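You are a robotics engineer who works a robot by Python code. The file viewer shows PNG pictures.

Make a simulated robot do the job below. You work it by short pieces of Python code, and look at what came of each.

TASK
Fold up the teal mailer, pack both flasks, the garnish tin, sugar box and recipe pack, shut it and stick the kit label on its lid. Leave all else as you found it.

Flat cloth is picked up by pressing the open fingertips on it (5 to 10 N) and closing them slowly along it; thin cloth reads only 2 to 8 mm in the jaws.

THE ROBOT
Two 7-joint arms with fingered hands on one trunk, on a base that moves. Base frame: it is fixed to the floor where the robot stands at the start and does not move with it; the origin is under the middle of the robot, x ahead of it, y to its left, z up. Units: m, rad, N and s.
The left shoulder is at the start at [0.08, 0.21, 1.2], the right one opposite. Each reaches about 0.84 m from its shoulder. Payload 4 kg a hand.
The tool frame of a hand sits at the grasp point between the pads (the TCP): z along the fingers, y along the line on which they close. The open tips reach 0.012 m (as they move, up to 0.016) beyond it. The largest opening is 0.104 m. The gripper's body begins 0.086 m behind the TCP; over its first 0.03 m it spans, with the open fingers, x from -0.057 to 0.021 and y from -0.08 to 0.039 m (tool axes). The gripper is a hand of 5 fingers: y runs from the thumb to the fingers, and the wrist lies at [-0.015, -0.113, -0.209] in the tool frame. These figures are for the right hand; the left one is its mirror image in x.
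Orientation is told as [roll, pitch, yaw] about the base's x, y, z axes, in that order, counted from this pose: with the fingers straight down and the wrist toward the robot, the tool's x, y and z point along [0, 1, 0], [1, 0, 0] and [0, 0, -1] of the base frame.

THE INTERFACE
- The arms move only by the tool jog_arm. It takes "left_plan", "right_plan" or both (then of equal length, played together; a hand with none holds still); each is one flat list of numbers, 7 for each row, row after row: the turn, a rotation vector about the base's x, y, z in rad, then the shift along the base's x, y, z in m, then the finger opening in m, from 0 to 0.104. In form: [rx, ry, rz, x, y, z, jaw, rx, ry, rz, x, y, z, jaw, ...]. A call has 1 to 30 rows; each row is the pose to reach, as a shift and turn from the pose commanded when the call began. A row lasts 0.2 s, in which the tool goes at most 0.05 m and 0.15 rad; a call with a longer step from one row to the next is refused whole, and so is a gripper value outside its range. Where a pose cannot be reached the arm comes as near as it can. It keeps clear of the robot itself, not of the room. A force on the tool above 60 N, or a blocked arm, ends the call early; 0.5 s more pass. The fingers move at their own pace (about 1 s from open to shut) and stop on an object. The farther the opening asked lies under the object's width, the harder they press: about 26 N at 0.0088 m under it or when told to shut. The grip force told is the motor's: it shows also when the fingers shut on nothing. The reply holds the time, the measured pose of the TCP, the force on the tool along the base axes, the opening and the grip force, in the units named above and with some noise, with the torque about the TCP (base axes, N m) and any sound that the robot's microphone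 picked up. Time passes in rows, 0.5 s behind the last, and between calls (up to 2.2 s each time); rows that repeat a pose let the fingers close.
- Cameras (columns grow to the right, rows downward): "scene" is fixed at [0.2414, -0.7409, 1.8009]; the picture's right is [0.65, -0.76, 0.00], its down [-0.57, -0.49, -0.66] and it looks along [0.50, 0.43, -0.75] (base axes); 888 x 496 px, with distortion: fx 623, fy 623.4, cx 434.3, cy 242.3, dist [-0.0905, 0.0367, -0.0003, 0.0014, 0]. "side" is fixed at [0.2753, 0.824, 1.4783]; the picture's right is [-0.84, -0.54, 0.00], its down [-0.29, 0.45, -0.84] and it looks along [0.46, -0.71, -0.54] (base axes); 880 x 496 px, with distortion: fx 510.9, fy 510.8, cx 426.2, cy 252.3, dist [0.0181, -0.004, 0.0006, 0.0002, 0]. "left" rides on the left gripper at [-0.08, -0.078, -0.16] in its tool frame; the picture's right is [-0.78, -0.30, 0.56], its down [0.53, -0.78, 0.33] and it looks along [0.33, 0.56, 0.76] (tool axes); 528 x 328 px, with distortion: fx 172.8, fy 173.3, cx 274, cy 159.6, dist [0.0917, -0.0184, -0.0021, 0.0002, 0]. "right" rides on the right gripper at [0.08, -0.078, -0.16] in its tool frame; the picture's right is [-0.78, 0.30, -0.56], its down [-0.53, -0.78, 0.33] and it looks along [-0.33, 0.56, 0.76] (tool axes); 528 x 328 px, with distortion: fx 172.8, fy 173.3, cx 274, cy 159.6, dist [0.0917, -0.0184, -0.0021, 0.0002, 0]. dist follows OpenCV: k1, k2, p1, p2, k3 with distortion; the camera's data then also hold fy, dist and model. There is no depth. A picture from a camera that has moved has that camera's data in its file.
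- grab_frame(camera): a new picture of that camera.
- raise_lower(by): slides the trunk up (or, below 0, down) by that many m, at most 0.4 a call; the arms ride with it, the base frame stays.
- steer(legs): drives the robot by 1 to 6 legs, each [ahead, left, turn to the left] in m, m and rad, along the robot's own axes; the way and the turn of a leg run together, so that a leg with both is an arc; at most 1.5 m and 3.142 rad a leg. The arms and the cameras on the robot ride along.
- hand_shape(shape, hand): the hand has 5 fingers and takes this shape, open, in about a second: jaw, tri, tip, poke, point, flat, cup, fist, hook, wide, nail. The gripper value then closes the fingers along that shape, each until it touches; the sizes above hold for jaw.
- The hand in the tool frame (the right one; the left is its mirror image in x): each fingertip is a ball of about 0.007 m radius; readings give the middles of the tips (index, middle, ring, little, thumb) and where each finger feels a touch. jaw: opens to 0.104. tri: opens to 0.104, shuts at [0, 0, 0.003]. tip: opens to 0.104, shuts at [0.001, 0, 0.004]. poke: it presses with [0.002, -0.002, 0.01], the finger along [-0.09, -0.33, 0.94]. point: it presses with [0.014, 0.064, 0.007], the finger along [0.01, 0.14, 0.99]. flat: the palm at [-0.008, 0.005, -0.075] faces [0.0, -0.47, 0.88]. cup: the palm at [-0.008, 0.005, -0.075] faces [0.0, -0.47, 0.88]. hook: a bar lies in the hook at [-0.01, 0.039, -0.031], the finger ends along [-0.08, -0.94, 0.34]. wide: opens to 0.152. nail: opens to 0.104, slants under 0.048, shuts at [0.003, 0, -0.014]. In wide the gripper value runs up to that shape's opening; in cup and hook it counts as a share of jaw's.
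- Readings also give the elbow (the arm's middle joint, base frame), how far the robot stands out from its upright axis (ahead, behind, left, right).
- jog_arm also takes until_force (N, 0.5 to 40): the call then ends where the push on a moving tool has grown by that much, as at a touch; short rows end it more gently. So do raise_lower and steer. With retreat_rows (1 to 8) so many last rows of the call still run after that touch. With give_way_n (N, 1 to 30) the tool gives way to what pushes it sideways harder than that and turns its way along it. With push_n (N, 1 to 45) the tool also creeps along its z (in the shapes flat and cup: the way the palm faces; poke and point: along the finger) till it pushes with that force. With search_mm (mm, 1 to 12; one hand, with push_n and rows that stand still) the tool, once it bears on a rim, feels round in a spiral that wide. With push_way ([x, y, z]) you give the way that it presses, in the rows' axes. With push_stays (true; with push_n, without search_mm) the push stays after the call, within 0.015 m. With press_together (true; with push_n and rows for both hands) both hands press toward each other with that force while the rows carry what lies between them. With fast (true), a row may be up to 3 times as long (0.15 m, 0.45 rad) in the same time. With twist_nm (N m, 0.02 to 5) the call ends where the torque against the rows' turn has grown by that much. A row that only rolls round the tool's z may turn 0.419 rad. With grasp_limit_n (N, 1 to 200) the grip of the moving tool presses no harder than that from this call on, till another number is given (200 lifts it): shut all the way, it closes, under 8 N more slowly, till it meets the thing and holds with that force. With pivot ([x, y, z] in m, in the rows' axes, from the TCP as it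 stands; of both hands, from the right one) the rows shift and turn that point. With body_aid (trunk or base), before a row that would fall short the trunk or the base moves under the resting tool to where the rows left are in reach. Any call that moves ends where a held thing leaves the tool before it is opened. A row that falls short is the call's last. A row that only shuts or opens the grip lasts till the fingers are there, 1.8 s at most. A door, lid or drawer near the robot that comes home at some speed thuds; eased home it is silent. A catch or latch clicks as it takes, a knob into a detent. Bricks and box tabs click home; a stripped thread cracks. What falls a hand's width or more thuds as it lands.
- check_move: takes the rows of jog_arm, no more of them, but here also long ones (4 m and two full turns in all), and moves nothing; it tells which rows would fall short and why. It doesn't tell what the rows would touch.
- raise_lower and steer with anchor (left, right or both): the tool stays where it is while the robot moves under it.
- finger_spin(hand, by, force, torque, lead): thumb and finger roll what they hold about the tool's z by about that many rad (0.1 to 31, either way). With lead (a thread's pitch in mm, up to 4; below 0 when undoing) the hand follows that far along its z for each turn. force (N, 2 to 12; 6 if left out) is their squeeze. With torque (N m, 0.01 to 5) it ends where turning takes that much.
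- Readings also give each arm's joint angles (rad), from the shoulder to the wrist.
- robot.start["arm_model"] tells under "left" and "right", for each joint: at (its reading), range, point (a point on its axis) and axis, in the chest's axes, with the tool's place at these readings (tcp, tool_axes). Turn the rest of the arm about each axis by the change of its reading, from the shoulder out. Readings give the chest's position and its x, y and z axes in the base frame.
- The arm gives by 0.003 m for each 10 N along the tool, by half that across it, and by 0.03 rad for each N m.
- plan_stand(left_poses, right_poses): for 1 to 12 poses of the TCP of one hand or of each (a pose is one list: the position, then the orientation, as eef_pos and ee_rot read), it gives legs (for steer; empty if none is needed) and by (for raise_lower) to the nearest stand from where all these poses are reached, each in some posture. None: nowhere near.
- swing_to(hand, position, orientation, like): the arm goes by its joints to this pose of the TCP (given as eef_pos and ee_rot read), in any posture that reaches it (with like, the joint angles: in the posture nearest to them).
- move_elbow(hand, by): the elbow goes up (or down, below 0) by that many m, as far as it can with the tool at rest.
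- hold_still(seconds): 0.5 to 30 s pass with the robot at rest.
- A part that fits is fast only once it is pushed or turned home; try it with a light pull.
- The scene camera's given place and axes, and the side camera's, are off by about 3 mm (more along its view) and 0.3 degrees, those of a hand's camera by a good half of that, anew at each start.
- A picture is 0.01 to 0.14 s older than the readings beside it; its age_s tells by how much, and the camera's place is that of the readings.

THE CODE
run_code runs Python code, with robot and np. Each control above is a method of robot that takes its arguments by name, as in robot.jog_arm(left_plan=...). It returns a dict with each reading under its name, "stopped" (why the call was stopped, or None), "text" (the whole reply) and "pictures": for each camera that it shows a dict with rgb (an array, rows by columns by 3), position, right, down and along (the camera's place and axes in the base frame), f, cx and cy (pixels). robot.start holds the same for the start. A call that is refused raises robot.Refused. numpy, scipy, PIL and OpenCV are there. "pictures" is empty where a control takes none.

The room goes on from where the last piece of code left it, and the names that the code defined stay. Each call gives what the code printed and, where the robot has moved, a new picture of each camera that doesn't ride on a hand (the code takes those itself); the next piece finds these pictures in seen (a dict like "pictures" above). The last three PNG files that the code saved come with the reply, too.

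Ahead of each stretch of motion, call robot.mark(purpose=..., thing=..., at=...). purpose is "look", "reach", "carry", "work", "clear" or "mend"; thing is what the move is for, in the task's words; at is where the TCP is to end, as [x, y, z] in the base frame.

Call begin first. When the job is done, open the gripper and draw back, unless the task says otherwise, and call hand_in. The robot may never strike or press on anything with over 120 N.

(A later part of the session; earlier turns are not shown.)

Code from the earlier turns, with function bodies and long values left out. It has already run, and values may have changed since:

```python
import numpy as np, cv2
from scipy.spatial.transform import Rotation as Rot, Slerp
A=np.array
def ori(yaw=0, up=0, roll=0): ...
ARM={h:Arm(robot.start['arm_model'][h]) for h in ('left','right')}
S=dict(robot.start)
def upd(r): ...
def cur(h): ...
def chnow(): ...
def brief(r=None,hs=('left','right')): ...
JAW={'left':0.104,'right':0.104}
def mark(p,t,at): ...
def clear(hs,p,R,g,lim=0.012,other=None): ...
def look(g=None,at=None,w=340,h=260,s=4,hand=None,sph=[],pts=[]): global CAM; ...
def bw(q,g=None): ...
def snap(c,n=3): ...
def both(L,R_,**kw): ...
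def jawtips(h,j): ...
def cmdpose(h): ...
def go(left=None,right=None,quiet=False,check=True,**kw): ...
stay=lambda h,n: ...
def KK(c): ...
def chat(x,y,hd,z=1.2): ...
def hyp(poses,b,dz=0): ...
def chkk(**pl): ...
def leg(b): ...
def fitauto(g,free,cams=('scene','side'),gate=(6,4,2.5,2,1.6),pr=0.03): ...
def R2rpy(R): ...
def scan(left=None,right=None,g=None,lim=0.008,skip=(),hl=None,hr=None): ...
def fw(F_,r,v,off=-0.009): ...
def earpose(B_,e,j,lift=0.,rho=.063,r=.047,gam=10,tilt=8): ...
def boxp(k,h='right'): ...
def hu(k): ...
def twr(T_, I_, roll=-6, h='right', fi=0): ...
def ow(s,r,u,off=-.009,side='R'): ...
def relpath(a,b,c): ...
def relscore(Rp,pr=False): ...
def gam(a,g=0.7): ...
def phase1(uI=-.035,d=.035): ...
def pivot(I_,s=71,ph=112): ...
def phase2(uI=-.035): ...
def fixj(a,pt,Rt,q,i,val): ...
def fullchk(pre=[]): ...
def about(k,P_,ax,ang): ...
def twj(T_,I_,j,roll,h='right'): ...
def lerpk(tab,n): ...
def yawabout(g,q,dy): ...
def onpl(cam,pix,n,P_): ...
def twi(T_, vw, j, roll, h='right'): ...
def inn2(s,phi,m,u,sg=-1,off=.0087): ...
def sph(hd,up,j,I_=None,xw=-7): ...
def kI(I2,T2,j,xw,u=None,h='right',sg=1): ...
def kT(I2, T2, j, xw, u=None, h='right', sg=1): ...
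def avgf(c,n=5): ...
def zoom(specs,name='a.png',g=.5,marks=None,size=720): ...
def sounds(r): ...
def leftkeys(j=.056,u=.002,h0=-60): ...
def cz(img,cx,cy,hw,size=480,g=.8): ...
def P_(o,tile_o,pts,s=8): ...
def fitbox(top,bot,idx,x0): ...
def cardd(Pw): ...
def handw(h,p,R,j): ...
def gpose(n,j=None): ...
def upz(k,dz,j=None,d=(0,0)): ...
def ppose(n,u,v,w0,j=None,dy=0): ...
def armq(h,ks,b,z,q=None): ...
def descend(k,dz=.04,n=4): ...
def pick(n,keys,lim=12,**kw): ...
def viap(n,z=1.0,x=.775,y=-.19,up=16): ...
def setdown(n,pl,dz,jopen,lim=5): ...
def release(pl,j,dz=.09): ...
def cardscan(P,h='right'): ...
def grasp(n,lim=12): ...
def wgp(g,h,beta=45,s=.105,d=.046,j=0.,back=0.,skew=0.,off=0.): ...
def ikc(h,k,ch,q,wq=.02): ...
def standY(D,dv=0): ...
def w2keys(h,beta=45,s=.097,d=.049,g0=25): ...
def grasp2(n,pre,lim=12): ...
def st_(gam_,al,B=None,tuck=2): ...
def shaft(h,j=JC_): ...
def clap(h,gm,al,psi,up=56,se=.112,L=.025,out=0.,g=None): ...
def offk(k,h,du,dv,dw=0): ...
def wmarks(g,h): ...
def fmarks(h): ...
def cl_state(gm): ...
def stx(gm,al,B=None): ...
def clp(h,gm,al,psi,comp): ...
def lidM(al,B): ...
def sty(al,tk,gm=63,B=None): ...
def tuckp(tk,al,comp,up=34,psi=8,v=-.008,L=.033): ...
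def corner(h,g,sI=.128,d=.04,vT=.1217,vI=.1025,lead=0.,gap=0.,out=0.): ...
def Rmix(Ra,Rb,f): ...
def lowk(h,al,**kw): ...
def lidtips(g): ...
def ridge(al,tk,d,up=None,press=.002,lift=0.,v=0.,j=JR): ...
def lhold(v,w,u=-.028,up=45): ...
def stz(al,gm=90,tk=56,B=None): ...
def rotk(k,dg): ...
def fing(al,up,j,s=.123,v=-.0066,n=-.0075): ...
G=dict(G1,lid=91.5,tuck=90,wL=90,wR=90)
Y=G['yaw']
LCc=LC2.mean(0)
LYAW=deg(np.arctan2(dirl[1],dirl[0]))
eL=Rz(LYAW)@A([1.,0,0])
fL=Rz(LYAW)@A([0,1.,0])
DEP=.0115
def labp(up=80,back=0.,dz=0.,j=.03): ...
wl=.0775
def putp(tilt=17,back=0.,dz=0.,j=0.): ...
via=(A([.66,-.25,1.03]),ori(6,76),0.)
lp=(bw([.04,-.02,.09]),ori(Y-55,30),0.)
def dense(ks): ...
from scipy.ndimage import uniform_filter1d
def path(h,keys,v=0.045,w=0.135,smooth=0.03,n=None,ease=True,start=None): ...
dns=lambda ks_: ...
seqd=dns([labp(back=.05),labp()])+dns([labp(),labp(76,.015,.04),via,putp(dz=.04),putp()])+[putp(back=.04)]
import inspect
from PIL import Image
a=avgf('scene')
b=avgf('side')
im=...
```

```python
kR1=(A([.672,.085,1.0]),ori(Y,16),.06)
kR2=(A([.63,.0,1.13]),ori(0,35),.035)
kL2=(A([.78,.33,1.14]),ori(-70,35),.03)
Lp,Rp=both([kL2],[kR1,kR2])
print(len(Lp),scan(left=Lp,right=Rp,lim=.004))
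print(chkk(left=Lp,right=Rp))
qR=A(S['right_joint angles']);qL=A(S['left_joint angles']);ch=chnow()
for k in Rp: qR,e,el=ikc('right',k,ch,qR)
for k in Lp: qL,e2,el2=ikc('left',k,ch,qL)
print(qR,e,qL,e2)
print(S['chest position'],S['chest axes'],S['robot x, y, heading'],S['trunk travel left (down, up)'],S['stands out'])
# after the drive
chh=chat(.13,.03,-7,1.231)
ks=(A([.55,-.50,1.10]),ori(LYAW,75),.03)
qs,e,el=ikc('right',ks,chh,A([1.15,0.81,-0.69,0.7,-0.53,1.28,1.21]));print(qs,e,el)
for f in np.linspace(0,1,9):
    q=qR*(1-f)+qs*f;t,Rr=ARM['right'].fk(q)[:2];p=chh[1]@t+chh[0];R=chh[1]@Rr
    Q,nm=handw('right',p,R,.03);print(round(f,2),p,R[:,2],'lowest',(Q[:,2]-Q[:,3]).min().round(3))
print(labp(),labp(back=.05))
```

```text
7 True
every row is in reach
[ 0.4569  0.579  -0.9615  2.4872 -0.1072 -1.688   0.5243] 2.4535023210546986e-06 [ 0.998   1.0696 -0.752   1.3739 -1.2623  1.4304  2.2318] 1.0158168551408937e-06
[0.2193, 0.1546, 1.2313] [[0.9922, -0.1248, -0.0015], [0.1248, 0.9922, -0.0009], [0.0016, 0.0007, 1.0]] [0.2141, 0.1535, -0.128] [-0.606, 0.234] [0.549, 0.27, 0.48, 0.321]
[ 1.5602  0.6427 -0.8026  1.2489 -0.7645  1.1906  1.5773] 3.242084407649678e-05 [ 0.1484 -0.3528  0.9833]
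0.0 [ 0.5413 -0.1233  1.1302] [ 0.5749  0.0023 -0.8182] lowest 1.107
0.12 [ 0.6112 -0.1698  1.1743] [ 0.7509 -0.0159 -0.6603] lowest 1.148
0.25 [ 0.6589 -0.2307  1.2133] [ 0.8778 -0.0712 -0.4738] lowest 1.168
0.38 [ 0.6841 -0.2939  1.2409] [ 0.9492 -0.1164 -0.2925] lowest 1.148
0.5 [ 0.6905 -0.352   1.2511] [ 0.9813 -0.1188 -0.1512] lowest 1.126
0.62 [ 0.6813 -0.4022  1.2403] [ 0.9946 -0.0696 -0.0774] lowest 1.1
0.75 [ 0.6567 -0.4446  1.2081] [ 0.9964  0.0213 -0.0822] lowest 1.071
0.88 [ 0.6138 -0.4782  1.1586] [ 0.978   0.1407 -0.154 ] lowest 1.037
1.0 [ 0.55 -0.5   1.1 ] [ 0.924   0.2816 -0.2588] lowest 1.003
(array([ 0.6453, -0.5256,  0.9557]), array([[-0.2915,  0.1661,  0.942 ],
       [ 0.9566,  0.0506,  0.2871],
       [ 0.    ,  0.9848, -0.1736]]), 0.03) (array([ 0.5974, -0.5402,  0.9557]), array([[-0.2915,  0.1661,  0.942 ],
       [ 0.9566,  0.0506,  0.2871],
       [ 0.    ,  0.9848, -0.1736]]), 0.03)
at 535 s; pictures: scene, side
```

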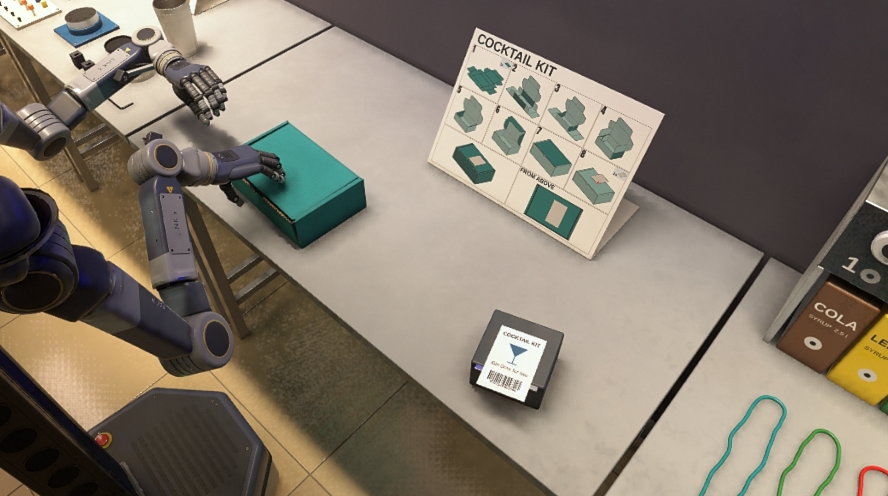

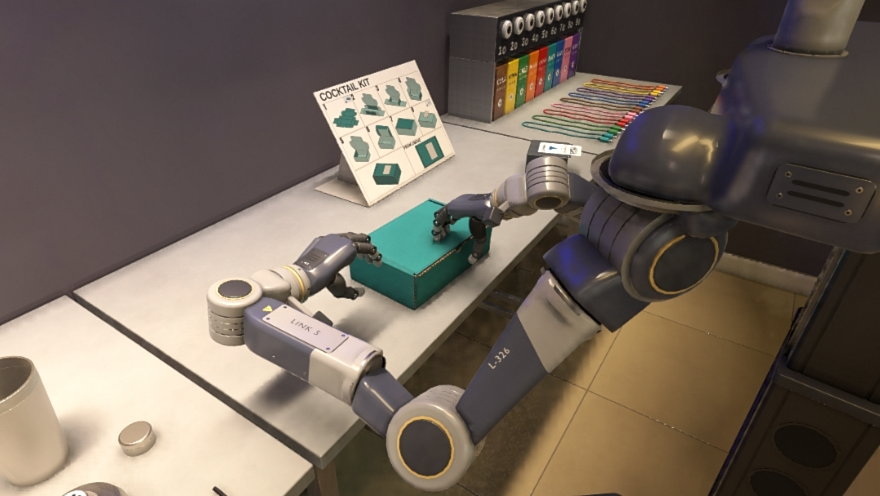

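```python
mark('clear','teal mailer',kR2[0])
Lp,Rp=both([kL2],[kR1,kR2],n=9)
r=go(left=Lp,right=Rp)
for c in ['scene','side','right','left']: CAM[c]=snap(c)
zoom([('scene',bw([0,0,.05]),90),('side',bw([0,0,.05]),90),('right',bw([0,0,.05]),110),('left',bw([0,0,.05]),110)],g=.7,
 marks=[('',bw([u,v,wl])) for u in(-.087,.087) for v in(-.125,.125)])
```

```text
Traceback (most recent call last):
  File "code218", line 2, in <module>
    Lp,Rp=both([kL2],[kR1,kR2],n=9)
          ~~~~^^^^^^^^^^^^^^^^^^^^^
  File "code13", line 11, in both
    n=max(len(path('left',L,**kw)),len(path('right',R_,**kw)));return path('left',L,n=n,**kw),path('right',R_,n=n,**kw)
                                                                      ~~~~^^^^^^^^^^^^^^^^^^^
TypeError: path() got multiple values for keyword argument 'n'
at 535 s; pictures: none, as the robot has not moved
```

```python
mark('clear','teal mailer',kR2[0])
Lp=path('left',[kL2],n=9);Rp=path('right',[kR1,kR2],n=9)
r=go(left=Lp,right=Rp)
for c in ['scene','side','right','left']: CAM[c]=snap(c)
zoom([('scene',bw([0,0,.05]),90),('side',bw([0,0,.05]),90),('right',bw([0,0,.05]),110),('left',bw([0,0,.05]),110)],g=.7)
```

```text
t 537.0 stopped: None
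  left [0.7806, 0.3295, 1.1412] [0.0, -0.608, -1.222] F [-0.2, -0.2, -0.5] T [0.02, -0.04, -0.04] op 0.0305 g 0.0
  right [0.6294, 0.0008, 1.129] [0.007, -0.609, 0.0] F [0.4, 0.8, 0.6] T [0.0, 0.02, 0.01] op 0.0346 g 0.2
  > left joints allow a turn about the tool's z of: [1.745, -0.524]
  > right joints allow a turn about the tool's z of: [3.142, -4.014]
scene origin 202 87 scale 4.0
side origin 332 154 scale 4.0
right origin 60 88 scale 3.272727272727273
left origin 262 61 scale 3.272727272727273
at 537 s; pictures: scene, side, a.png
```

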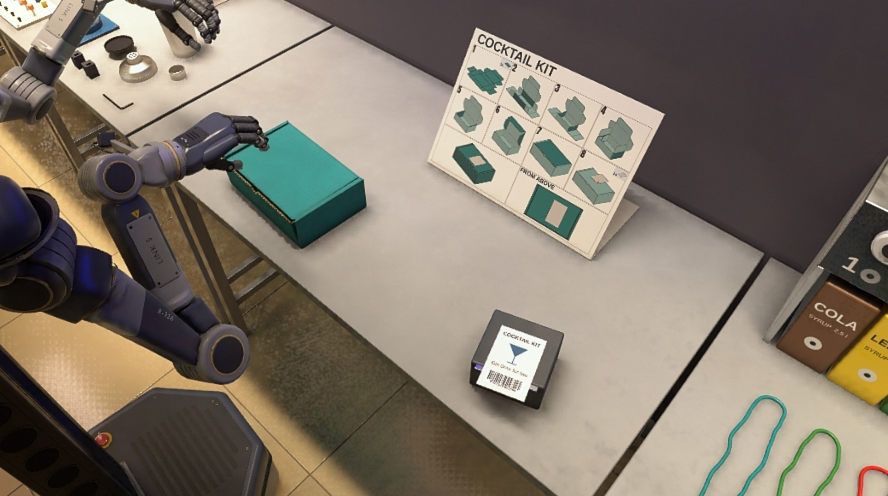

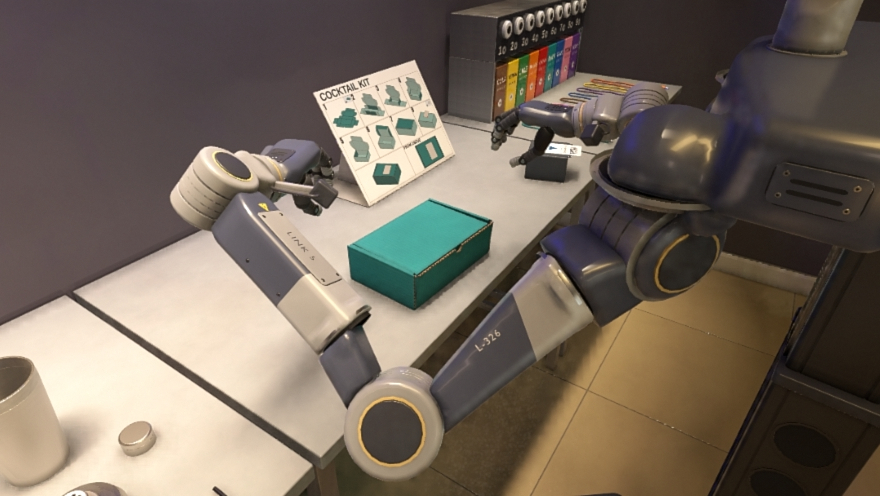

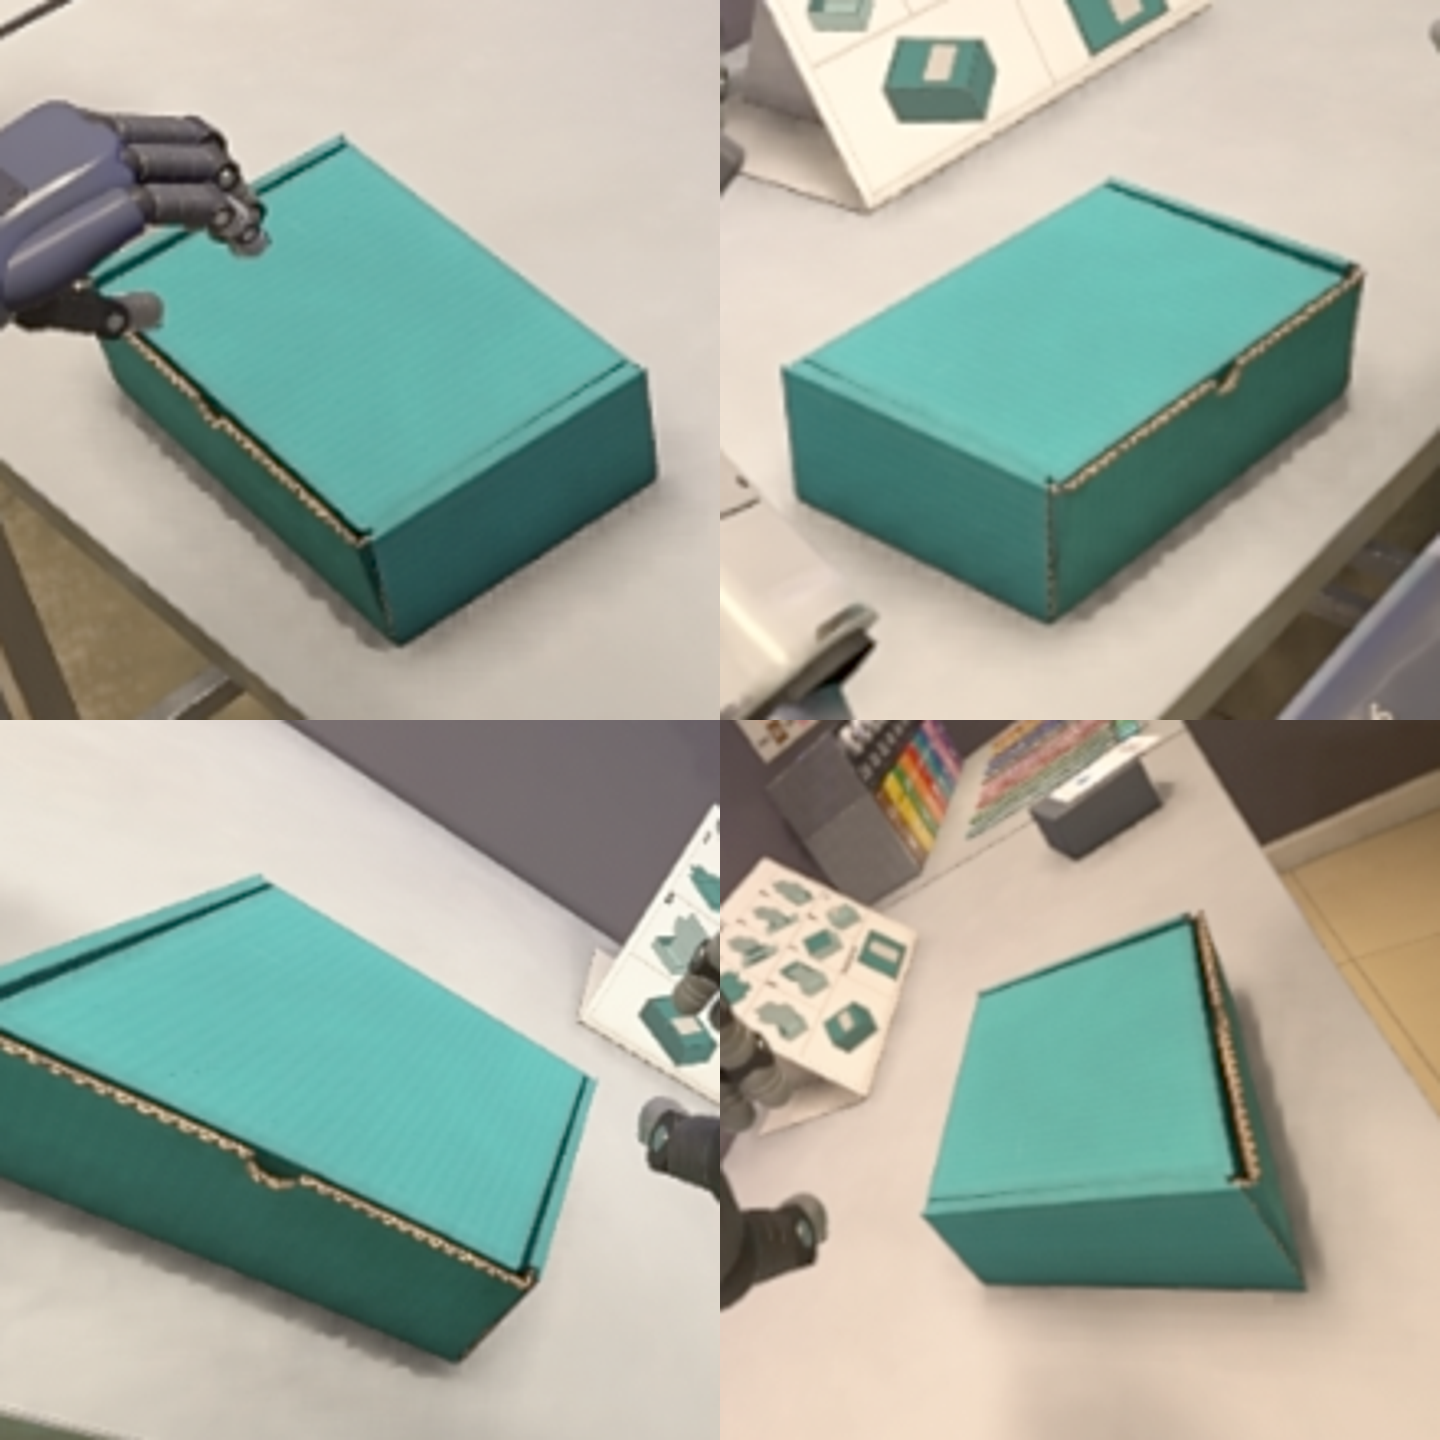

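```python
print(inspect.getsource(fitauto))
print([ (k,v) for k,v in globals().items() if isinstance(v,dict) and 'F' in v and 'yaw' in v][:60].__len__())
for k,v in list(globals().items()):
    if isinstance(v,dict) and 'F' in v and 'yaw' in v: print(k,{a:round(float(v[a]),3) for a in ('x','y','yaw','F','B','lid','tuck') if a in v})
g_=fitauto(dict(G),['x','y','yaw','F','B','lid'],['scene','side'])
print(g_)
```

```text
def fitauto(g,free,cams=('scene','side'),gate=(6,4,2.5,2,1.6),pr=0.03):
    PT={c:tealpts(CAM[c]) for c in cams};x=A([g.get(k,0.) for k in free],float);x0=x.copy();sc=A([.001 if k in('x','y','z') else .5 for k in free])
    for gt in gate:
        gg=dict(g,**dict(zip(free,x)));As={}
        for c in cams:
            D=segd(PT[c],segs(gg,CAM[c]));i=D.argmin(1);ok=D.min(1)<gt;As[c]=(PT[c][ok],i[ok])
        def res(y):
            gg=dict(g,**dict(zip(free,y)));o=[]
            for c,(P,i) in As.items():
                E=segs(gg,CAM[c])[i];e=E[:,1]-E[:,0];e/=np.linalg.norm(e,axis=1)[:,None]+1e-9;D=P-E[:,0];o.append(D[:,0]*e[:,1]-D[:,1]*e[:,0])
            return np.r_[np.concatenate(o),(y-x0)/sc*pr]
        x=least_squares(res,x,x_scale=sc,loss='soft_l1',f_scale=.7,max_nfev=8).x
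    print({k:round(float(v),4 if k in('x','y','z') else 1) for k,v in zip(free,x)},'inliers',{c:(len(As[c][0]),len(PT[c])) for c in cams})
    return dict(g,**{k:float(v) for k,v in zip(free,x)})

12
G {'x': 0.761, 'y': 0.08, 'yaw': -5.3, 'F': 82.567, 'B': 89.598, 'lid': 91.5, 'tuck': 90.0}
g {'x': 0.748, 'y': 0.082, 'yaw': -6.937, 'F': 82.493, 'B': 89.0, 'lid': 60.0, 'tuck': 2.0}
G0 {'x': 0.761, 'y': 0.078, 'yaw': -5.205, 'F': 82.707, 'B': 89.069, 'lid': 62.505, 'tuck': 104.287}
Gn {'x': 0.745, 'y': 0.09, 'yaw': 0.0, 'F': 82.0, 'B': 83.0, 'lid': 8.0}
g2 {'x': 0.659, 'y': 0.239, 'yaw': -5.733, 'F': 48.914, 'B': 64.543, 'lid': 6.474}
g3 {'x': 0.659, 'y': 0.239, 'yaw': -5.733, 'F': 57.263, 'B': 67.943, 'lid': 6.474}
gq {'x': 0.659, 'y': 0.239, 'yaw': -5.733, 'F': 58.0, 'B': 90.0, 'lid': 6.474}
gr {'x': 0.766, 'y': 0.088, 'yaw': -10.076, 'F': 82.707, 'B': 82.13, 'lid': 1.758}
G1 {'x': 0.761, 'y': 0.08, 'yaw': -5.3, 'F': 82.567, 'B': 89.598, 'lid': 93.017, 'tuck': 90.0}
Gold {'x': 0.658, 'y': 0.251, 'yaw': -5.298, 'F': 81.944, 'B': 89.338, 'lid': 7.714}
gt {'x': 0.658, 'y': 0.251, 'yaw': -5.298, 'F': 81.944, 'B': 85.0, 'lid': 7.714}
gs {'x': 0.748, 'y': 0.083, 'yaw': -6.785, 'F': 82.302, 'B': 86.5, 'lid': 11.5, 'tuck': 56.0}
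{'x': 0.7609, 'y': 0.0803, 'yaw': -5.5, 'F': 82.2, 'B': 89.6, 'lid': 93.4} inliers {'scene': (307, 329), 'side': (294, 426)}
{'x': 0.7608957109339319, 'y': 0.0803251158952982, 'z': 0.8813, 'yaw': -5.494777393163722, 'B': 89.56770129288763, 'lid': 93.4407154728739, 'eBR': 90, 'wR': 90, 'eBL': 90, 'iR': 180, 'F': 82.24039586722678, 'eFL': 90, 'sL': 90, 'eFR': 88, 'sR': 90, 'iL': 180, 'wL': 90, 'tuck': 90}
at 537 s; pictures: none, as the robot has not moved
```

```python
G.update(x=g_['x'],y=g_['y'],yaw=g_['yaw']);Y=G['yaw']
print(S['left_elbow'],S['right_elbow'],S['left_joint angles'],S['right_joint angles'])
mark('reach','kit label',labp()[0])
r=upd(robot.steer(legs=[leg((.13,.03,-7))]));brief(r)
print(S['robot x, y, heading'],S['chest position'],S['left_elbow'],S['right_elbow'])
```

```text
[0.4766, 0.5583, 1.075] [0.3907, -0.1628, 0.9749] [1.002, 1.07, -0.742, 1.382, -1.264, 1.44, 2.239] [0.443, 0.579, -0.956, 2.498, -0.112, -1.7, 0.527]
t 538.9 stopped: None
  left [0.6961, 0.2097, 1.1404] [-0.001, -0.611, -1.217] F [-0.3, -0.4, -0.8] T [0.01, 0.0, -0.01] op 0.0305 g 0.0
  right [0.5475, -0.1221, 1.1288] [0.007, -0.607, 0.005] F [-0.2, 0.0, 0.6] T [0.01, -0.02, 0.03] op 0.0347 g 0.1
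[0.1328, 0.0303, -0.119] [0.1367, 0.0295, 1.2319] [0.3912, 0.435, 1.0739] [0.3096, -0.285, 0.9719]
at 539 s; pictures: scene, side
```

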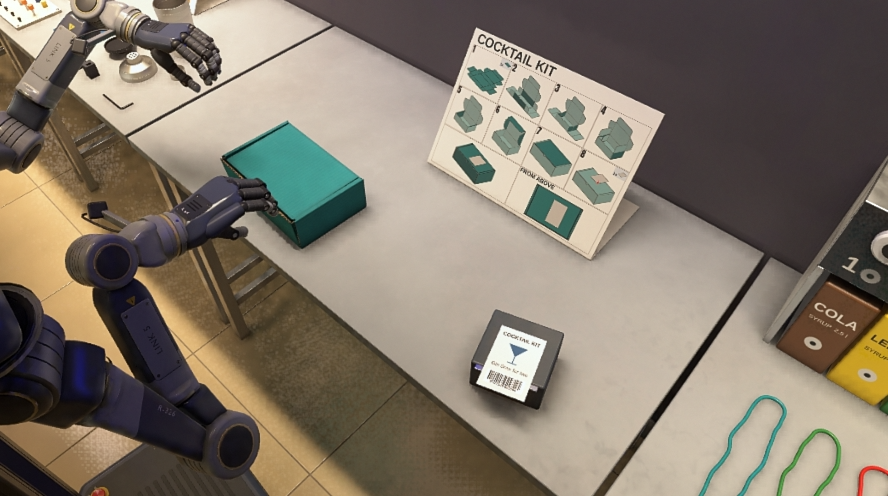

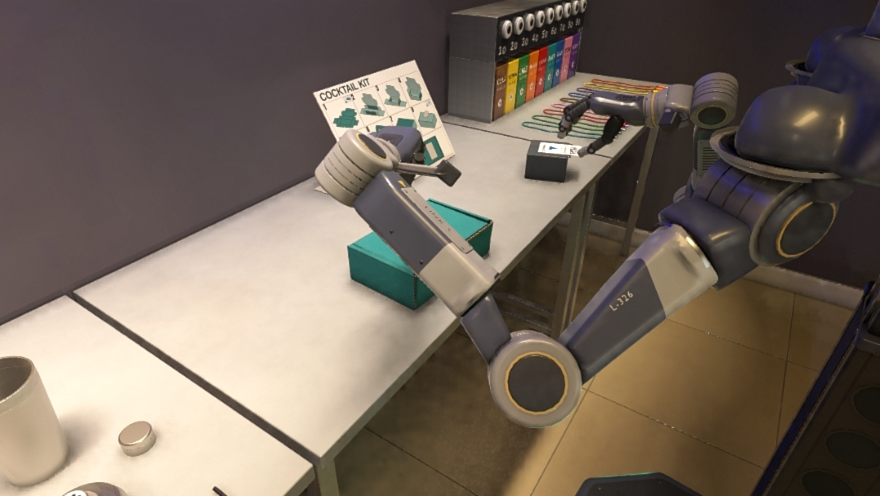

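```python
ch=chnow();ch2=(ch[0]-[0,0,.10],ch[1])
k0=labp(back=.075,dz=.012);print(k0[0])
qs,e,el=ikc('right',k0,ch2,A([1.15,0.81,-0.69,0.7,-0.53,1.28,1.21]));print(qs,e,el)
qR=A(S['right_joint angles'])
for f in np.linspace(0,1,9):
    q=qR*(1-f)+qs*f;t,Rr=ARM['right'].fk(q)[:2];p=ch[1]@t+ch[0];R=ch[1]@Rr
    Q,nm=handw('right',p,R,.03);print(round(f,2),p,R[:,2],'lowest',(Q[:,2]-Q[:,3]).min().round(3))
q=qs.copy()
pth=path('right',[labp(),labp(dz=.05,back=.01),via,putp(dz=.05),putp()],start=k0,v=.04,w=.1)
for k in pth:
    q,e,el=ikc('right',k,ch2,q);print(k[0],q.round(2),round(e,4),el)
print(ARM['right'].lim.T)
```

```text
[ 0.5735 -0.5475  0.9677]
[ 1.3825  0.7561 -0.7183  0.8402 -0.5896  1.3618  1.3472] 1.0911052422259436e-05 [ 0.1887 -0.3824  0.9042]
0.0 [ 0.5452 -0.1202  1.131 ] [ 0.5731  0.0095 -0.8194] lowest 1.108
0.12 [ 0.629  -0.1602  1.1673] [ 0.7334 -0.0141 -0.6796] lowest 1.141
0.25 [ 0.6927 -0.2199  1.1957] [ 0.8522 -0.0635 -0.5193] lowest 1.163
0.38 [ 0.7327 -0.2888  1.2116] [ 0.9258 -0.1016 -0.364 ] lowest 1.138
0.5 [ 0.7488 -0.3586  1.2112] [ 0.9656 -0.1029 -0.239 ] lowest 1.107
0.62 [ 0.7411 -0.4236  1.1932] [ 0.9851 -0.0586 -0.1621] lowest 1.073
0.75 [ 0.7093 -0.4797  1.1593] [ 0.9903  0.0269 -0.1368] lowest 1.034
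0.88 [ 0.653  -0.5225  1.1149] [ 0.9781  0.145  -0.1499] lowest 0.993
1.0 [ 0.5735 -0.5476  1.0677] [ 0.9421  0.2871 -0.1736] lowest 0.951
[ 0.5932 -0.5415  0.9644] [ 1.33  0.76 -0.71  0.82 -0.58  1.34  1.32] 0.0 [ 0.1993 -0.3834  0.9053]
[ 0.6291 -0.5306  0.9584] [ 1.23  0.78 -0.7   0.76 -0.55  1.3   1.25] 0.0 [ 0.2206 -0.3852  0.909 ]
[ 0.6414 -0.5268  0.9757] [ 1.21  0.8  -0.7   0.8  -0.55  1.24  1.28] 0.0 [ 0.2247 -0.3877  0.9119]
[ 0.6366 -0.5207  1.0053] [ 1.26  0.78 -0.72  0.94 -0.58  1.16  1.36] 0.0 [ 0.2136 -0.3867  0.9094]
[ 0.6395 -0.4844  1.0096] [ 1.31  0.68 -0.76  1.15 -0.64  1.03  1.4 ] 0.0 [ 0.2005 -0.3638  0.8898]
[ 0.6428 -0.4469  1.0128] [ 1.34  0.58 -0.81  1.33 -0.71  0.9   1.43] 0.0 [ 0.1911 -0.3402  0.874 ]
[ 0.6461 -0.4094  1.0161] [ 1.37  0.49 -0.86  1.48 -0.8   0.79  1.46] 0.0 [ 0.1842 -0.3168  0.8614]
[ 0.6494 -0.3719  1.0194] [ 1.39  0.4  -0.93  1.62 -0.9   0.68  1.49] 0.0 [ 0.1793 -0.2936  0.8516]
[ 0.6526 -0.3343  1.0226] [ 1.4   0.32 -1.    1.73 -1.01  0.57  1.52] 0.0 [ 0.1759 -0.2709  0.8441]
[ 0.6559 -0.2968  1.0259] [ 1.4   0.24 -1.08  1.83 -1.15  0.47  1.57] 0.0 [ 0.1738 -0.2489  0.8387]
[ 0.6592 -0.2593  1.0292] [ 1.39  0.16 -1.17  1.91 -1.31  0.36  1.63] 0.0 [ 0.1725 -0.2286  0.8352]
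[ 0.6649 -0.222   1.0309] [ 1.33  0.11 -1.25  1.95 -1.48  0.23  1.69] 0.0 [ 0.1727 -0.2166  0.8337]
[ 0.6713 -0.1847  1.032 ] [ 1.09  0.08 -1.15  1.96 -1.85  0.09  1.97] 0.0002 [ 0.1767 -0.2083  0.8328]
[ 0.6778 -0.1475  1.0332] [ 1.1   0.25 -1.43  1.96 -1.27 -0.26  1.44] 0.0001 [ 0.1946 -0.2615  0.8413]
[ 0.6842 -0.1102  1.0344] [ 0.83  0.32 -1.36  1.92 -1.29 -0.48  1.43] 0.0 [ 0.2246 -0.272   0.8465]
[ 0.6907 -0.0729  1.0355] [ 0.58  0.4  -1.29  1.87 -1.28 -0.69  1.42] 0.0 [ 0.2621 -0.2743  0.8545]
[ 0.6972 -0.0357  1.0367] [ 0.35  0.49 -1.23  1.79 -1.26 -0.87  1.41] 0.0 [ 0.3007 -0.2651  0.8649]
[0.7036 0.0016 1.0379] [ 0.14  0.58 -1.17  1.69 -1.24 -1.02  1.41] 0.0 [ 0.3359 -0.2458  0.8773]
[0.7101 0.0389 1.039 ] [-0.04  0.67 -1.11  1.58 -1.22 -1.14  1.41] 0.0 [ 0.3651 -0.2191  0.8915]
[0.715  0.0673 1.0309] [-0.16  0.72 -1.09  1.46 -1.22 -1.21  1.45] 0.0 [ 0.38   -0.1962  0.9011]
[0.7152 0.068  1.0032] [-0.16  0.69 -1.12  1.41 -1.27 -1.22  1.54] 0.0 [ 0.3724 -0.198   0.895 ]
[0.7152 0.068  0.9899] [-0.15  0.67 -1.13  1.38 -1.3  -1.22  1.58] 0.0 [ 0.3689 -0.1988  0.8925]
[[-1.8675 -1.1519 -2.5656  0.0349 -2.8623 -2.0071 -3.002 ]
 [ 1.8675  2.1642  2.5656  2.5656  2.8623  2.0071  3.002 ]]
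at 539 s; pictures: none, as the robot has not moved
```

```python
mark('reach','kit label',labp()[0])
r=upd(robot.swing_to(hand='right',position=[float(x) for x in k0[0]+[0,0,.10]],orientation=[float(x) for x in R2rpy(k0[1])],like=[float(x) for x in qs]));brief(r)
print(S['right_joint angles'],S['chest position'],S['right_elbow'])
print(cur('right')[1],k0[1])
```

```text
Traceback (most recent call last):
  File "code223", line 2, in <module>
    r=upd(robot.swing_to(hand='right',position=[float(x) for x in k0[0]+[0,0,.10]],orientation=[float(x) for x in R2rpy(k0[1])],like=[float(x) for x in qs]));brief(r)
          ~~~~~~~~~~~~~~^^^^^^^^^^^^^^^^^^^^^^^^^^^^^^^^^^^^^^^^^^^^^^^^^^^^^^^^^^^^^^^^^^^^^^^^^^^^^^^^^^^^^^^^^^^^^^^^^^^^^^^^^^^^^^^^^^^^^^^^^^^^^^^^^^^^
Refused: it found no way there; nothing moved
at 539 s; pictures: scene, side
```

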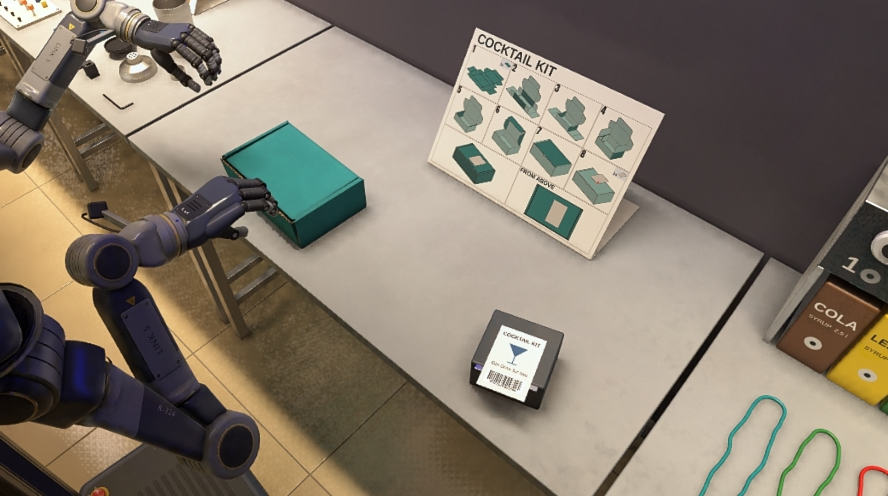

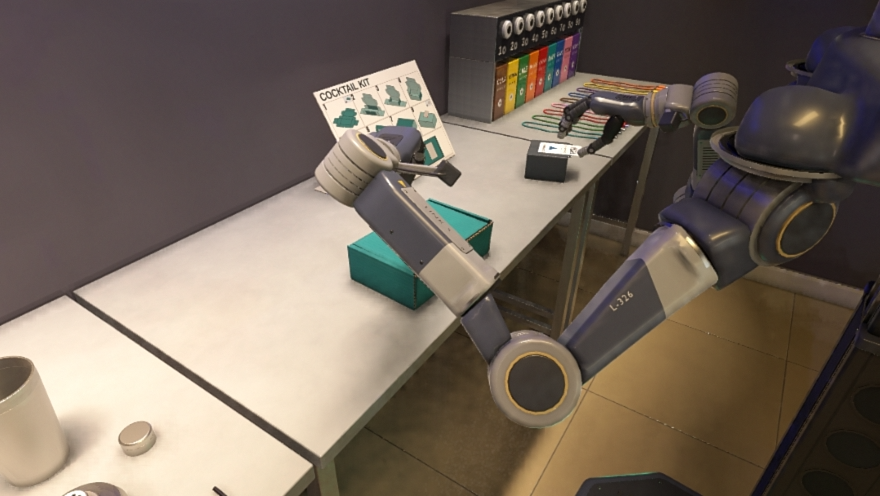

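```python
U=lambda k:upz(k,.10)
def simq(h,pth,q,ch,pr=True):
    out=[]
    for k in pth:
        q,e,el=ikc(h,k,ch,q);out.append(q)
        if pr: print(k[0].round(3),q.round(2),round(e,4))
    return q
qR=A(S['right_joint angles'])
for mid in [(A([.63,-.25,1.13]),ori(6,70),.03),(A([.64,-.27,1.14]),ori(6,76),.03),(A([.62,-.30,1.13]),ori(8,65),.03)]:
    pth=path('right',[mid,U(k0)])
    print(len(pth));simq('right',pth,qR,ch)
    print(chkk(right=pth+[U(labp())]))
    print(chkk(right=pth+[U(labp()),U(labp(dz=.05,back=.01)),U(via),U(putp(dz=.05)),U(putp())]))
```

```text
14
[ 0.556 -0.136  1.129] [ 0.6   0.43 -0.99  2.49 -0.1  -1.48  0.42] 0.0
[ 0.573 -0.161  1.129] [ 0.79  0.17 -0.96  2.47  0.02 -1.12  0.14] 0.0
[ 0.589 -0.186  1.129] [ 0.9   0.   -0.85  2.4   0.3  -0.86 -0.18] 0.0
[ 0.605 -0.211  1.13 ] [ 0.96 -0.05 -0.75  2.29  0.66 -0.69 -0.52] 0.0
[ 0.621 -0.236  1.13 ] [ 1.   -0.03 -0.7   2.16  1.07 -0.59 -0.87] 0.0
[ 0.627 -0.268  1.126] [ 1.06  0.02 -0.64  2.04  1.43 -0.62 -1.17] 0.0
[ 0.619 -0.307  1.118] [ 1.12  0.07 -0.57  1.94  1.64 -0.74 -1.29] 0.0
[ 0.612 -0.347  1.11 ] [ 1.17  0.14 -0.51  1.82  1.8  -0.86 -1.37] 0.0
[ 0.604 -0.386  1.102] [ 1.21  0.23 -0.46  1.68  1.93 -0.97 -1.44] 0.0
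[ 0.597 -0.425  1.093] [ 1.23  0.32 -0.42  1.52  2.03 -1.07 -1.5 ] 0.0
[ 0.589 -0.465  1.085] [ 1.23  0.43 -0.38  1.34  2.12 -1.18 -1.56] 0.0
[ 0.582 -0.504  1.077] [ 1.23  0.54 -0.35  1.13  2.19 -1.3  -1.62] 0.0
[ 0.576 -0.534  1.071] [ 1.22  0.64 -0.32  0.94  2.24 -1.4  -1.67] 0.0
[ 0.574 -0.548  1.068] [ 1.22  0.69 -0.32  0.84  2.26 -1.45 -1.7 ] 0.0
every row is in reach
every row is in reach
14
[ 0.556 -0.136  1.13 ] [ 0.6   0.43 -0.99  2.5  -0.1  -1.48  0.42] 0.0
[ 0.573 -0.162  1.132] [ 0.79  0.17 -0.95  2.47  0.02 -1.12  0.15] 0.0
[ 0.589 -0.188  1.134] [ 0.9   0.01 -0.85  2.4   0.3  -0.85 -0.18] 0.0
[ 0.605 -0.214  1.136] [ 0.96 -0.04 -0.76  2.29  0.66 -0.68 -0.51] 0.0
[ 0.621 -0.24   1.138] [ 1.01 -0.02 -0.7   2.16  1.08 -0.57 -0.87] 0.0
[ 0.637 -0.266  1.139] [ 1.03  0.04 -0.67  2.    1.55 -0.52 -1.28] 0.0
[ 0.632 -0.303  1.131] [ 1.08  0.09 -0.6   1.9   1.78 -0.65 -1.42] 0.0
[ 0.622 -0.343  1.121] [ 1.14  0.16 -0.54  1.79  1.9  -0.79 -1.47] 0.0
[ 0.613 -0.383  1.11 ] [ 1.19  0.23 -0.49  1.66  2.   -0.92 -1.51] 0.0
[ 0.603 -0.423  1.1  ] [ 1.22  0.33 -0.44  1.51  2.09 -1.04 -1.55] 0.0
[ 0.594 -0.463  1.09 ] [ 1.24  0.43 -0.41  1.33  2.16 -1.16 -1.59] 0.0
[ 0.584 -0.503  1.079] [ 1.24  0.55 -0.38  1.12  2.22 -1.29 -1.64] 0.0
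[ 0.577 -0.533  1.071] [ 1.24  0.64 -0.36  0.94  2.26 -1.39 -1.68] 0.0
[ 0.574 -0.548  1.068] [ 1.23  0.7  -0.35  0.84  2.28 -1.44 -1.71] 0.0
every row is in reach
every row is in reach
12
[ 0.556 -0.144  1.129] [ 0.63  0.42 -0.96  2.5  -0.04 -1.46  0.38] 0.0
[ 0.572 -0.183  1.129] [ 0.87  0.18 -0.87  2.46  0.21 -1.13  0.03] 0.0
[ 0.588 -0.222  1.129] [ 1.02  0.08 -0.77  2.36  0.59 -0.93 -0.31] 0.0
[ 0.604 -0.261  1.13 ] [ 1.12  0.09 -0.69  2.21  0.97 -0.82 -0.63] 0.0
[ 0.618 -0.301  1.129] [ 1.16  0.15 -0.64  2.04  1.33 -0.77 -0.93] 0.0
[ 0.612 -0.341  1.12 ] [ 1.21  0.19 -0.57  1.9   1.59 -0.85 -1.13] 0.0
[ 0.605 -0.382  1.109] [ 1.24  0.26 -0.5   1.75  1.79 -0.95 -1.27] 0.0
[ 0.597 -0.422  1.099] [ 1.25  0.34 -0.45  1.58  1.94 -1.05 -1.39] 0.0
[ 0.589 -0.463  1.089] [ 1.25  0.43 -0.39  1.38  2.07 -1.16 -1.49] 0.0
[ 0.582 -0.503  1.079] [ 1.24  0.54 -0.35  1.15  2.16 -1.29 -1.59] 0.0
[ 0.576 -0.533  1.071] [ 1.22  0.64 -0.32  0.95  2.23 -1.39 -1.66] 0.0
[ 0.574 -0.548  1.068] [ 1.22  0.69 -0.31  0.84  2.25 -1.45 -1.7 ] 0.0
every row is in reach
every row is in reach
at 539 s; pictures: scene, side
```

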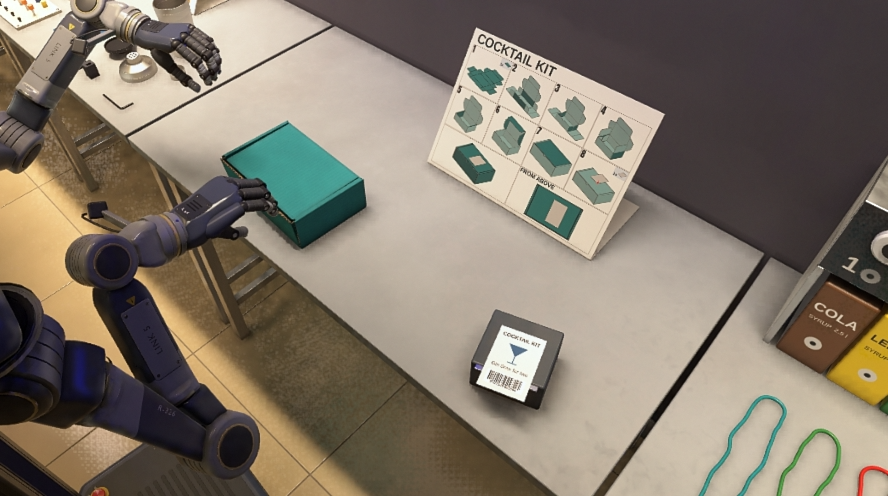

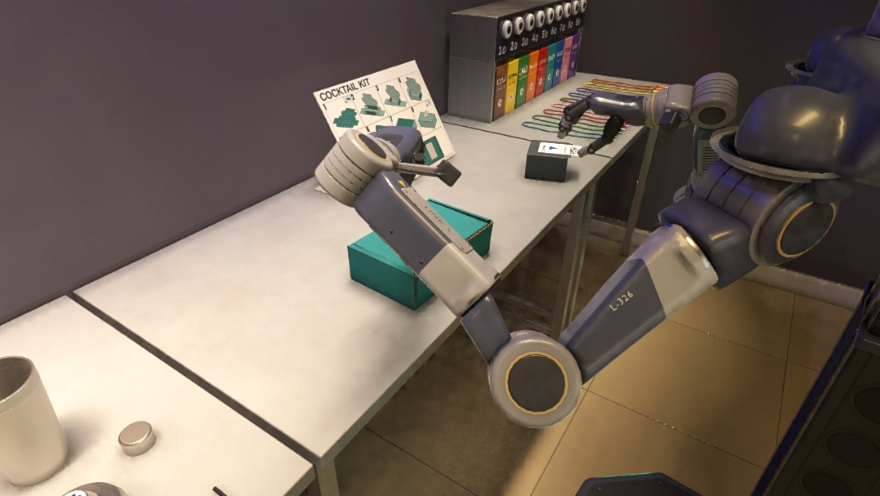

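```python
mid=(A([.62,-.30,1.13]),ori(8,65),.03)
pth=path('right',[mid,U(k0)]);q1=simq('right',pth,qR,ch,False)
q2=simq('right',path('right',[labp()],start=k0),q1,ch2)
for vv in [[via],[(A([.62,-.28,1.04]),ori(8,66),0.),(A([.645,-.10,1.05]),ori(3,64),0.)]]:
    back=path('right',[labp(dz=.05,back=.01)]+vv+[putp(dz=.05),putp()],start=labp(),v=.045,w=.1)
    print('--',len(back));simq('right',back,q2,ch2)
    print(chkk(right=[pth[i] for i in (3,6,9,11)]+[U(labp())]+[U(k) for k in back]))
```

```text
[ 0.588 -0.543  0.965] [ 1.18  0.7  -0.31  0.82  2.26 -1.42 -1.72] 0.0
[ 0.615 -0.535  0.961] [ 1.11  0.71 -0.31  0.78  2.27 -1.39 -1.77] 0.0
[ 0.636 -0.529  0.957] [ 1.06  0.73 -0.3   0.74  2.29 -1.36 -1.81] 0.0
[ 0.645 -0.526  0.956] [ 1.04  0.74 -0.3   0.72  2.29 -1.35 -1.83] 0.0
-- 18
[ 0.641 -0.527  0.978] [ 1.06  0.74 -0.31  0.81  2.28 -1.32 -1.76] 0.0
[ 0.637 -0.514  1.007] [ 1.09  0.69 -0.32  0.98  2.25 -1.23 -1.66] 0.0
[ 0.641 -0.472  1.011] [ 1.08  0.56 -0.35  1.21  2.19 -1.1  -1.61] 0.0
[ 0.644 -0.43   1.014] [ 1.07  0.44 -0.38  1.4   2.12 -0.98 -1.57] 0.0
[ 0.648 -0.388  1.018] [ 1.04  0.34 -0.42  1.56  2.04 -0.86 -1.54] 0.0
[ 0.652 -0.346  1.022] [ 1.    0.24 -0.47  1.7   1.95 -0.74 -1.52] 0.0
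[ 0.655 -0.304  1.025] [ 0.95  0.15 -0.52  1.81  1.84 -0.61 -1.5 ] 0.0
[ 0.659 -0.262  1.029] [ 0.88  0.09 -0.59  1.9   1.72 -0.46 -1.47] 0.0
[ 0.665 -0.22   1.031] [ 0.79  0.05 -0.67  1.95  1.59 -0.29 -1.43] 0.0
[ 0.673 -0.178  1.032] [ 0.64  0.05 -0.7   1.96  1.22 -0.1  -1.15] 0.0002
[ 0.68  -0.136  1.034] [ 0.75  0.12 -1.05  1.95  1.94  0.18 -1.9 ] 0.0002
[ 0.687 -0.094  1.035] [ 0.55  0.23 -1.07  1.9   1.82  0.44 -1.79] 0.0
[ 0.694 -0.052  1.036] [ 0.33  0.35 -1.06  1.83  1.81  0.68 -1.77] 0.0
[ 0.702 -0.011  1.037] [ 0.12  0.47 -1.02  1.73  1.83  0.88 -1.77] 0.0
[0.709 0.031 1.039] [-0.07  0.58 -0.99  1.6   1.85  1.04 -1.76] 0.0
[0.715 0.066 1.034] [-0.22  0.66 -0.96  1.47  1.86  1.14 -1.72] 0.0
[0.715 0.068 1.004] [-0.21  0.63 -0.99  1.41  1.8   1.15 -1.63] 0.0
[0.715 0.068 0.99 ] [-0.21  0.61 -1.    1.38  1.77  1.15 -1.58] 0.0
every row is in reach
-- 18
[ 0.641 -0.527  0.979] [ 1.06  0.74 -0.31  0.81  2.28 -1.31 -1.76] 0.0
[ 0.635 -0.513  1.008] [ 1.1   0.69 -0.33  1.    2.23 -1.22 -1.64] 0.0
[ 0.632 -0.47   1.014] [ 1.13  0.55 -0.37  1.27  2.13 -1.09 -1.53] 0.0
[ 0.629 -0.428  1.02 ] [ 1.14  0.44 -0.42  1.49  1.99 -0.98 -1.42] 0.0
[ 0.627 -0.385  1.026] [ 1.15  0.33 -0.47  1.69  1.83 -0.89 -1.29] 0.0
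[ 0.624 -0.342  1.031] [ 1.13  0.24 -0.52  1.87  1.63 -0.81 -1.15] 0.0
[ 0.621 -0.299  1.037] [ 1.08  0.15 -0.56  2.02  1.39 -0.75 -0.98] 0.0
[ 0.623 -0.257  1.041] [ 1.    0.08 -0.63  2.13  1.13 -0.66 -0.82] 0.0
[ 0.629 -0.214  1.044] [ 0.89  0.04 -0.71  2.18  0.82 -0.55 -0.62] 0.0
[ 0.635 -0.171  1.046] [ 0.74  0.04 -0.78  2.21  0.35 -0.47 -0.25] 0.0001
[ 0.641 -0.128  1.048] [ 0.52  0.09 -0.79  2.19 -0.21 -0.5   0.23] 0.0001
[ 0.651 -0.086  1.049] [ 0.29  0.17 -0.79  2.13 -0.65 -0.6   0.62] 0.0
[ 0.667 -0.047  1.047] [ 0.12  0.27 -0.8   1.99 -0.98 -0.71  0.92] 0.0
[ 0.684 -0.007  1.044] [-0.03  0.39 -0.82  1.84 -1.17 -0.84  1.12] 0.0
[0.7   0.032 1.042] [-0.17  0.51 -0.82  1.66 -1.28 -0.98  1.27] 0.0
[0.714 0.066 1.034] [-0.29  0.61 -0.83  1.47 -1.35 -1.08  1.4 ] 0.0
[0.715 0.068 1.005] [-0.28  0.58 -0.85  1.41 -1.42 -1.09  1.5 ] 0.0
[0.715 0.068 0.99 ] [-0.28  0.56 -0.87  1.38 -1.45 -1.09  1.55] 0.0
every row is in reach
at 539 s; pictures: scene, side
```

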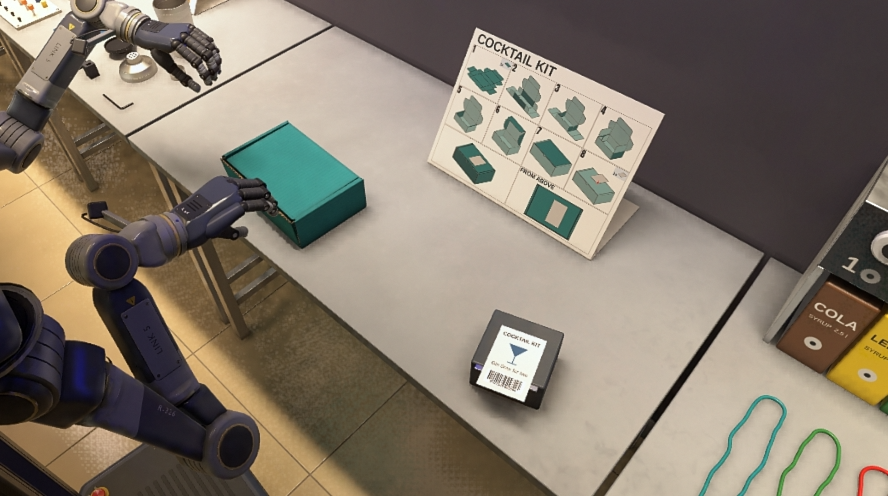

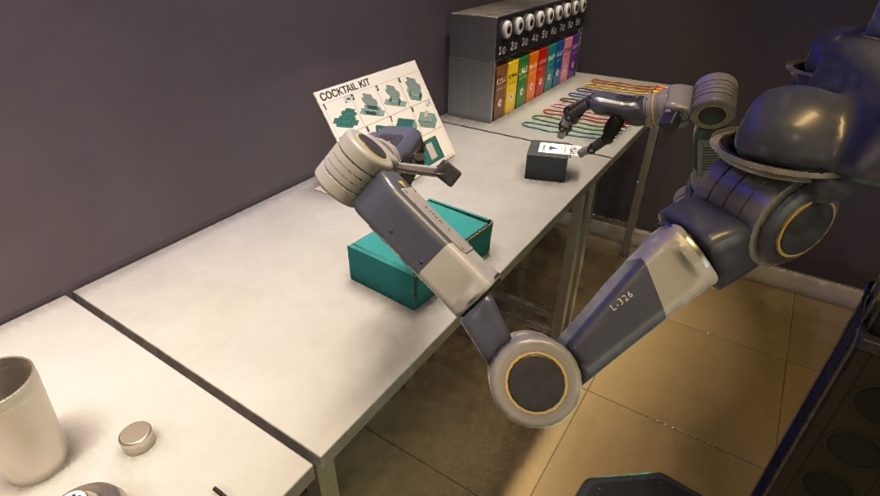

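```python
mark('reach','kit label',labp()[0])
pth=path('right',[mid,U(k0)],n=15)
r=go(right=pth)
print(S['right_joint angles'],S['chest position'])
dz=1.131-S['chest position'][2];print(dz)
if not r['stopped'] and abs(dz+.10)<.012:
    r=upd(robot.raise_lower(by=-0.10));brief(r)
    print(S['right_joint angles'],S['chest position'],S['right_elbow'])
for c in ['scene','side','right','left']: CAM[c]=snap(c)
cs=[LCc+eL*a*.0575+fL*b*.0385 for a in(-1,1) for b in(-1,1)]
zoom([('scene',LCc-eL*.05,90),('side',LCc-eL*.05,60),('right',LCc-eL*.05,70),('right',LCc-eL*.05,160)],g=.7,marks=[('',c) for c in cs])
```

```text
t 542.6 stopped: None
  left [0.6963, 0.2095, 1.1409] [-0.001, -0.609, -1.217] F [0.2, -0.1, -0.4] T [0.01, 0.0, -0.01] op 0.0305 g 0.1
  right [0.5732, -0.5484, 1.0669] [-0.006, -1.394, 0.301] F [0.5, -0.7, 0.3] T [-0.02, -0.01, 0.0] op 0.0315 g 0.1
  > right joints allow a turn about the tool's z of: [1.222, -1.396]
[1.279, 0.698, -0.44, 0.864, 2.339, -1.412, -1.717] [0.1357, 0.0298, 1.2319]
-0.10089999999999999
t 544.4 stopped: None
  left [0.6949, 0.2088, 1.0408] [-0.001, -0.609, -1.217] F [0.6, 1.1, -0.4] T [-0.02, -0.02, 0.01] op 0.0305 g 0.2
  right [0.5732, -0.5469, 0.9686] [-0.006, -1.394, 0.3] F [0.5, -0.2, 0.9] T [0.01, 0.03, 0.03] op 0.0315 g 0.0
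[1.295, 0.702, -0.473, 0.871, 2.361, -1.401, -1.721] [0.1356, 0.0293, 1.1311] [0.2049, -0.3678, 0.8886]
scene origin 411 298 scale 4.0
side origin 518 90 scale 6.0
right origin 174 133 scale 5.142857142857143
right origin 84 43 scale 2.25
at 544 s; pictures: scene, side, a.png
```

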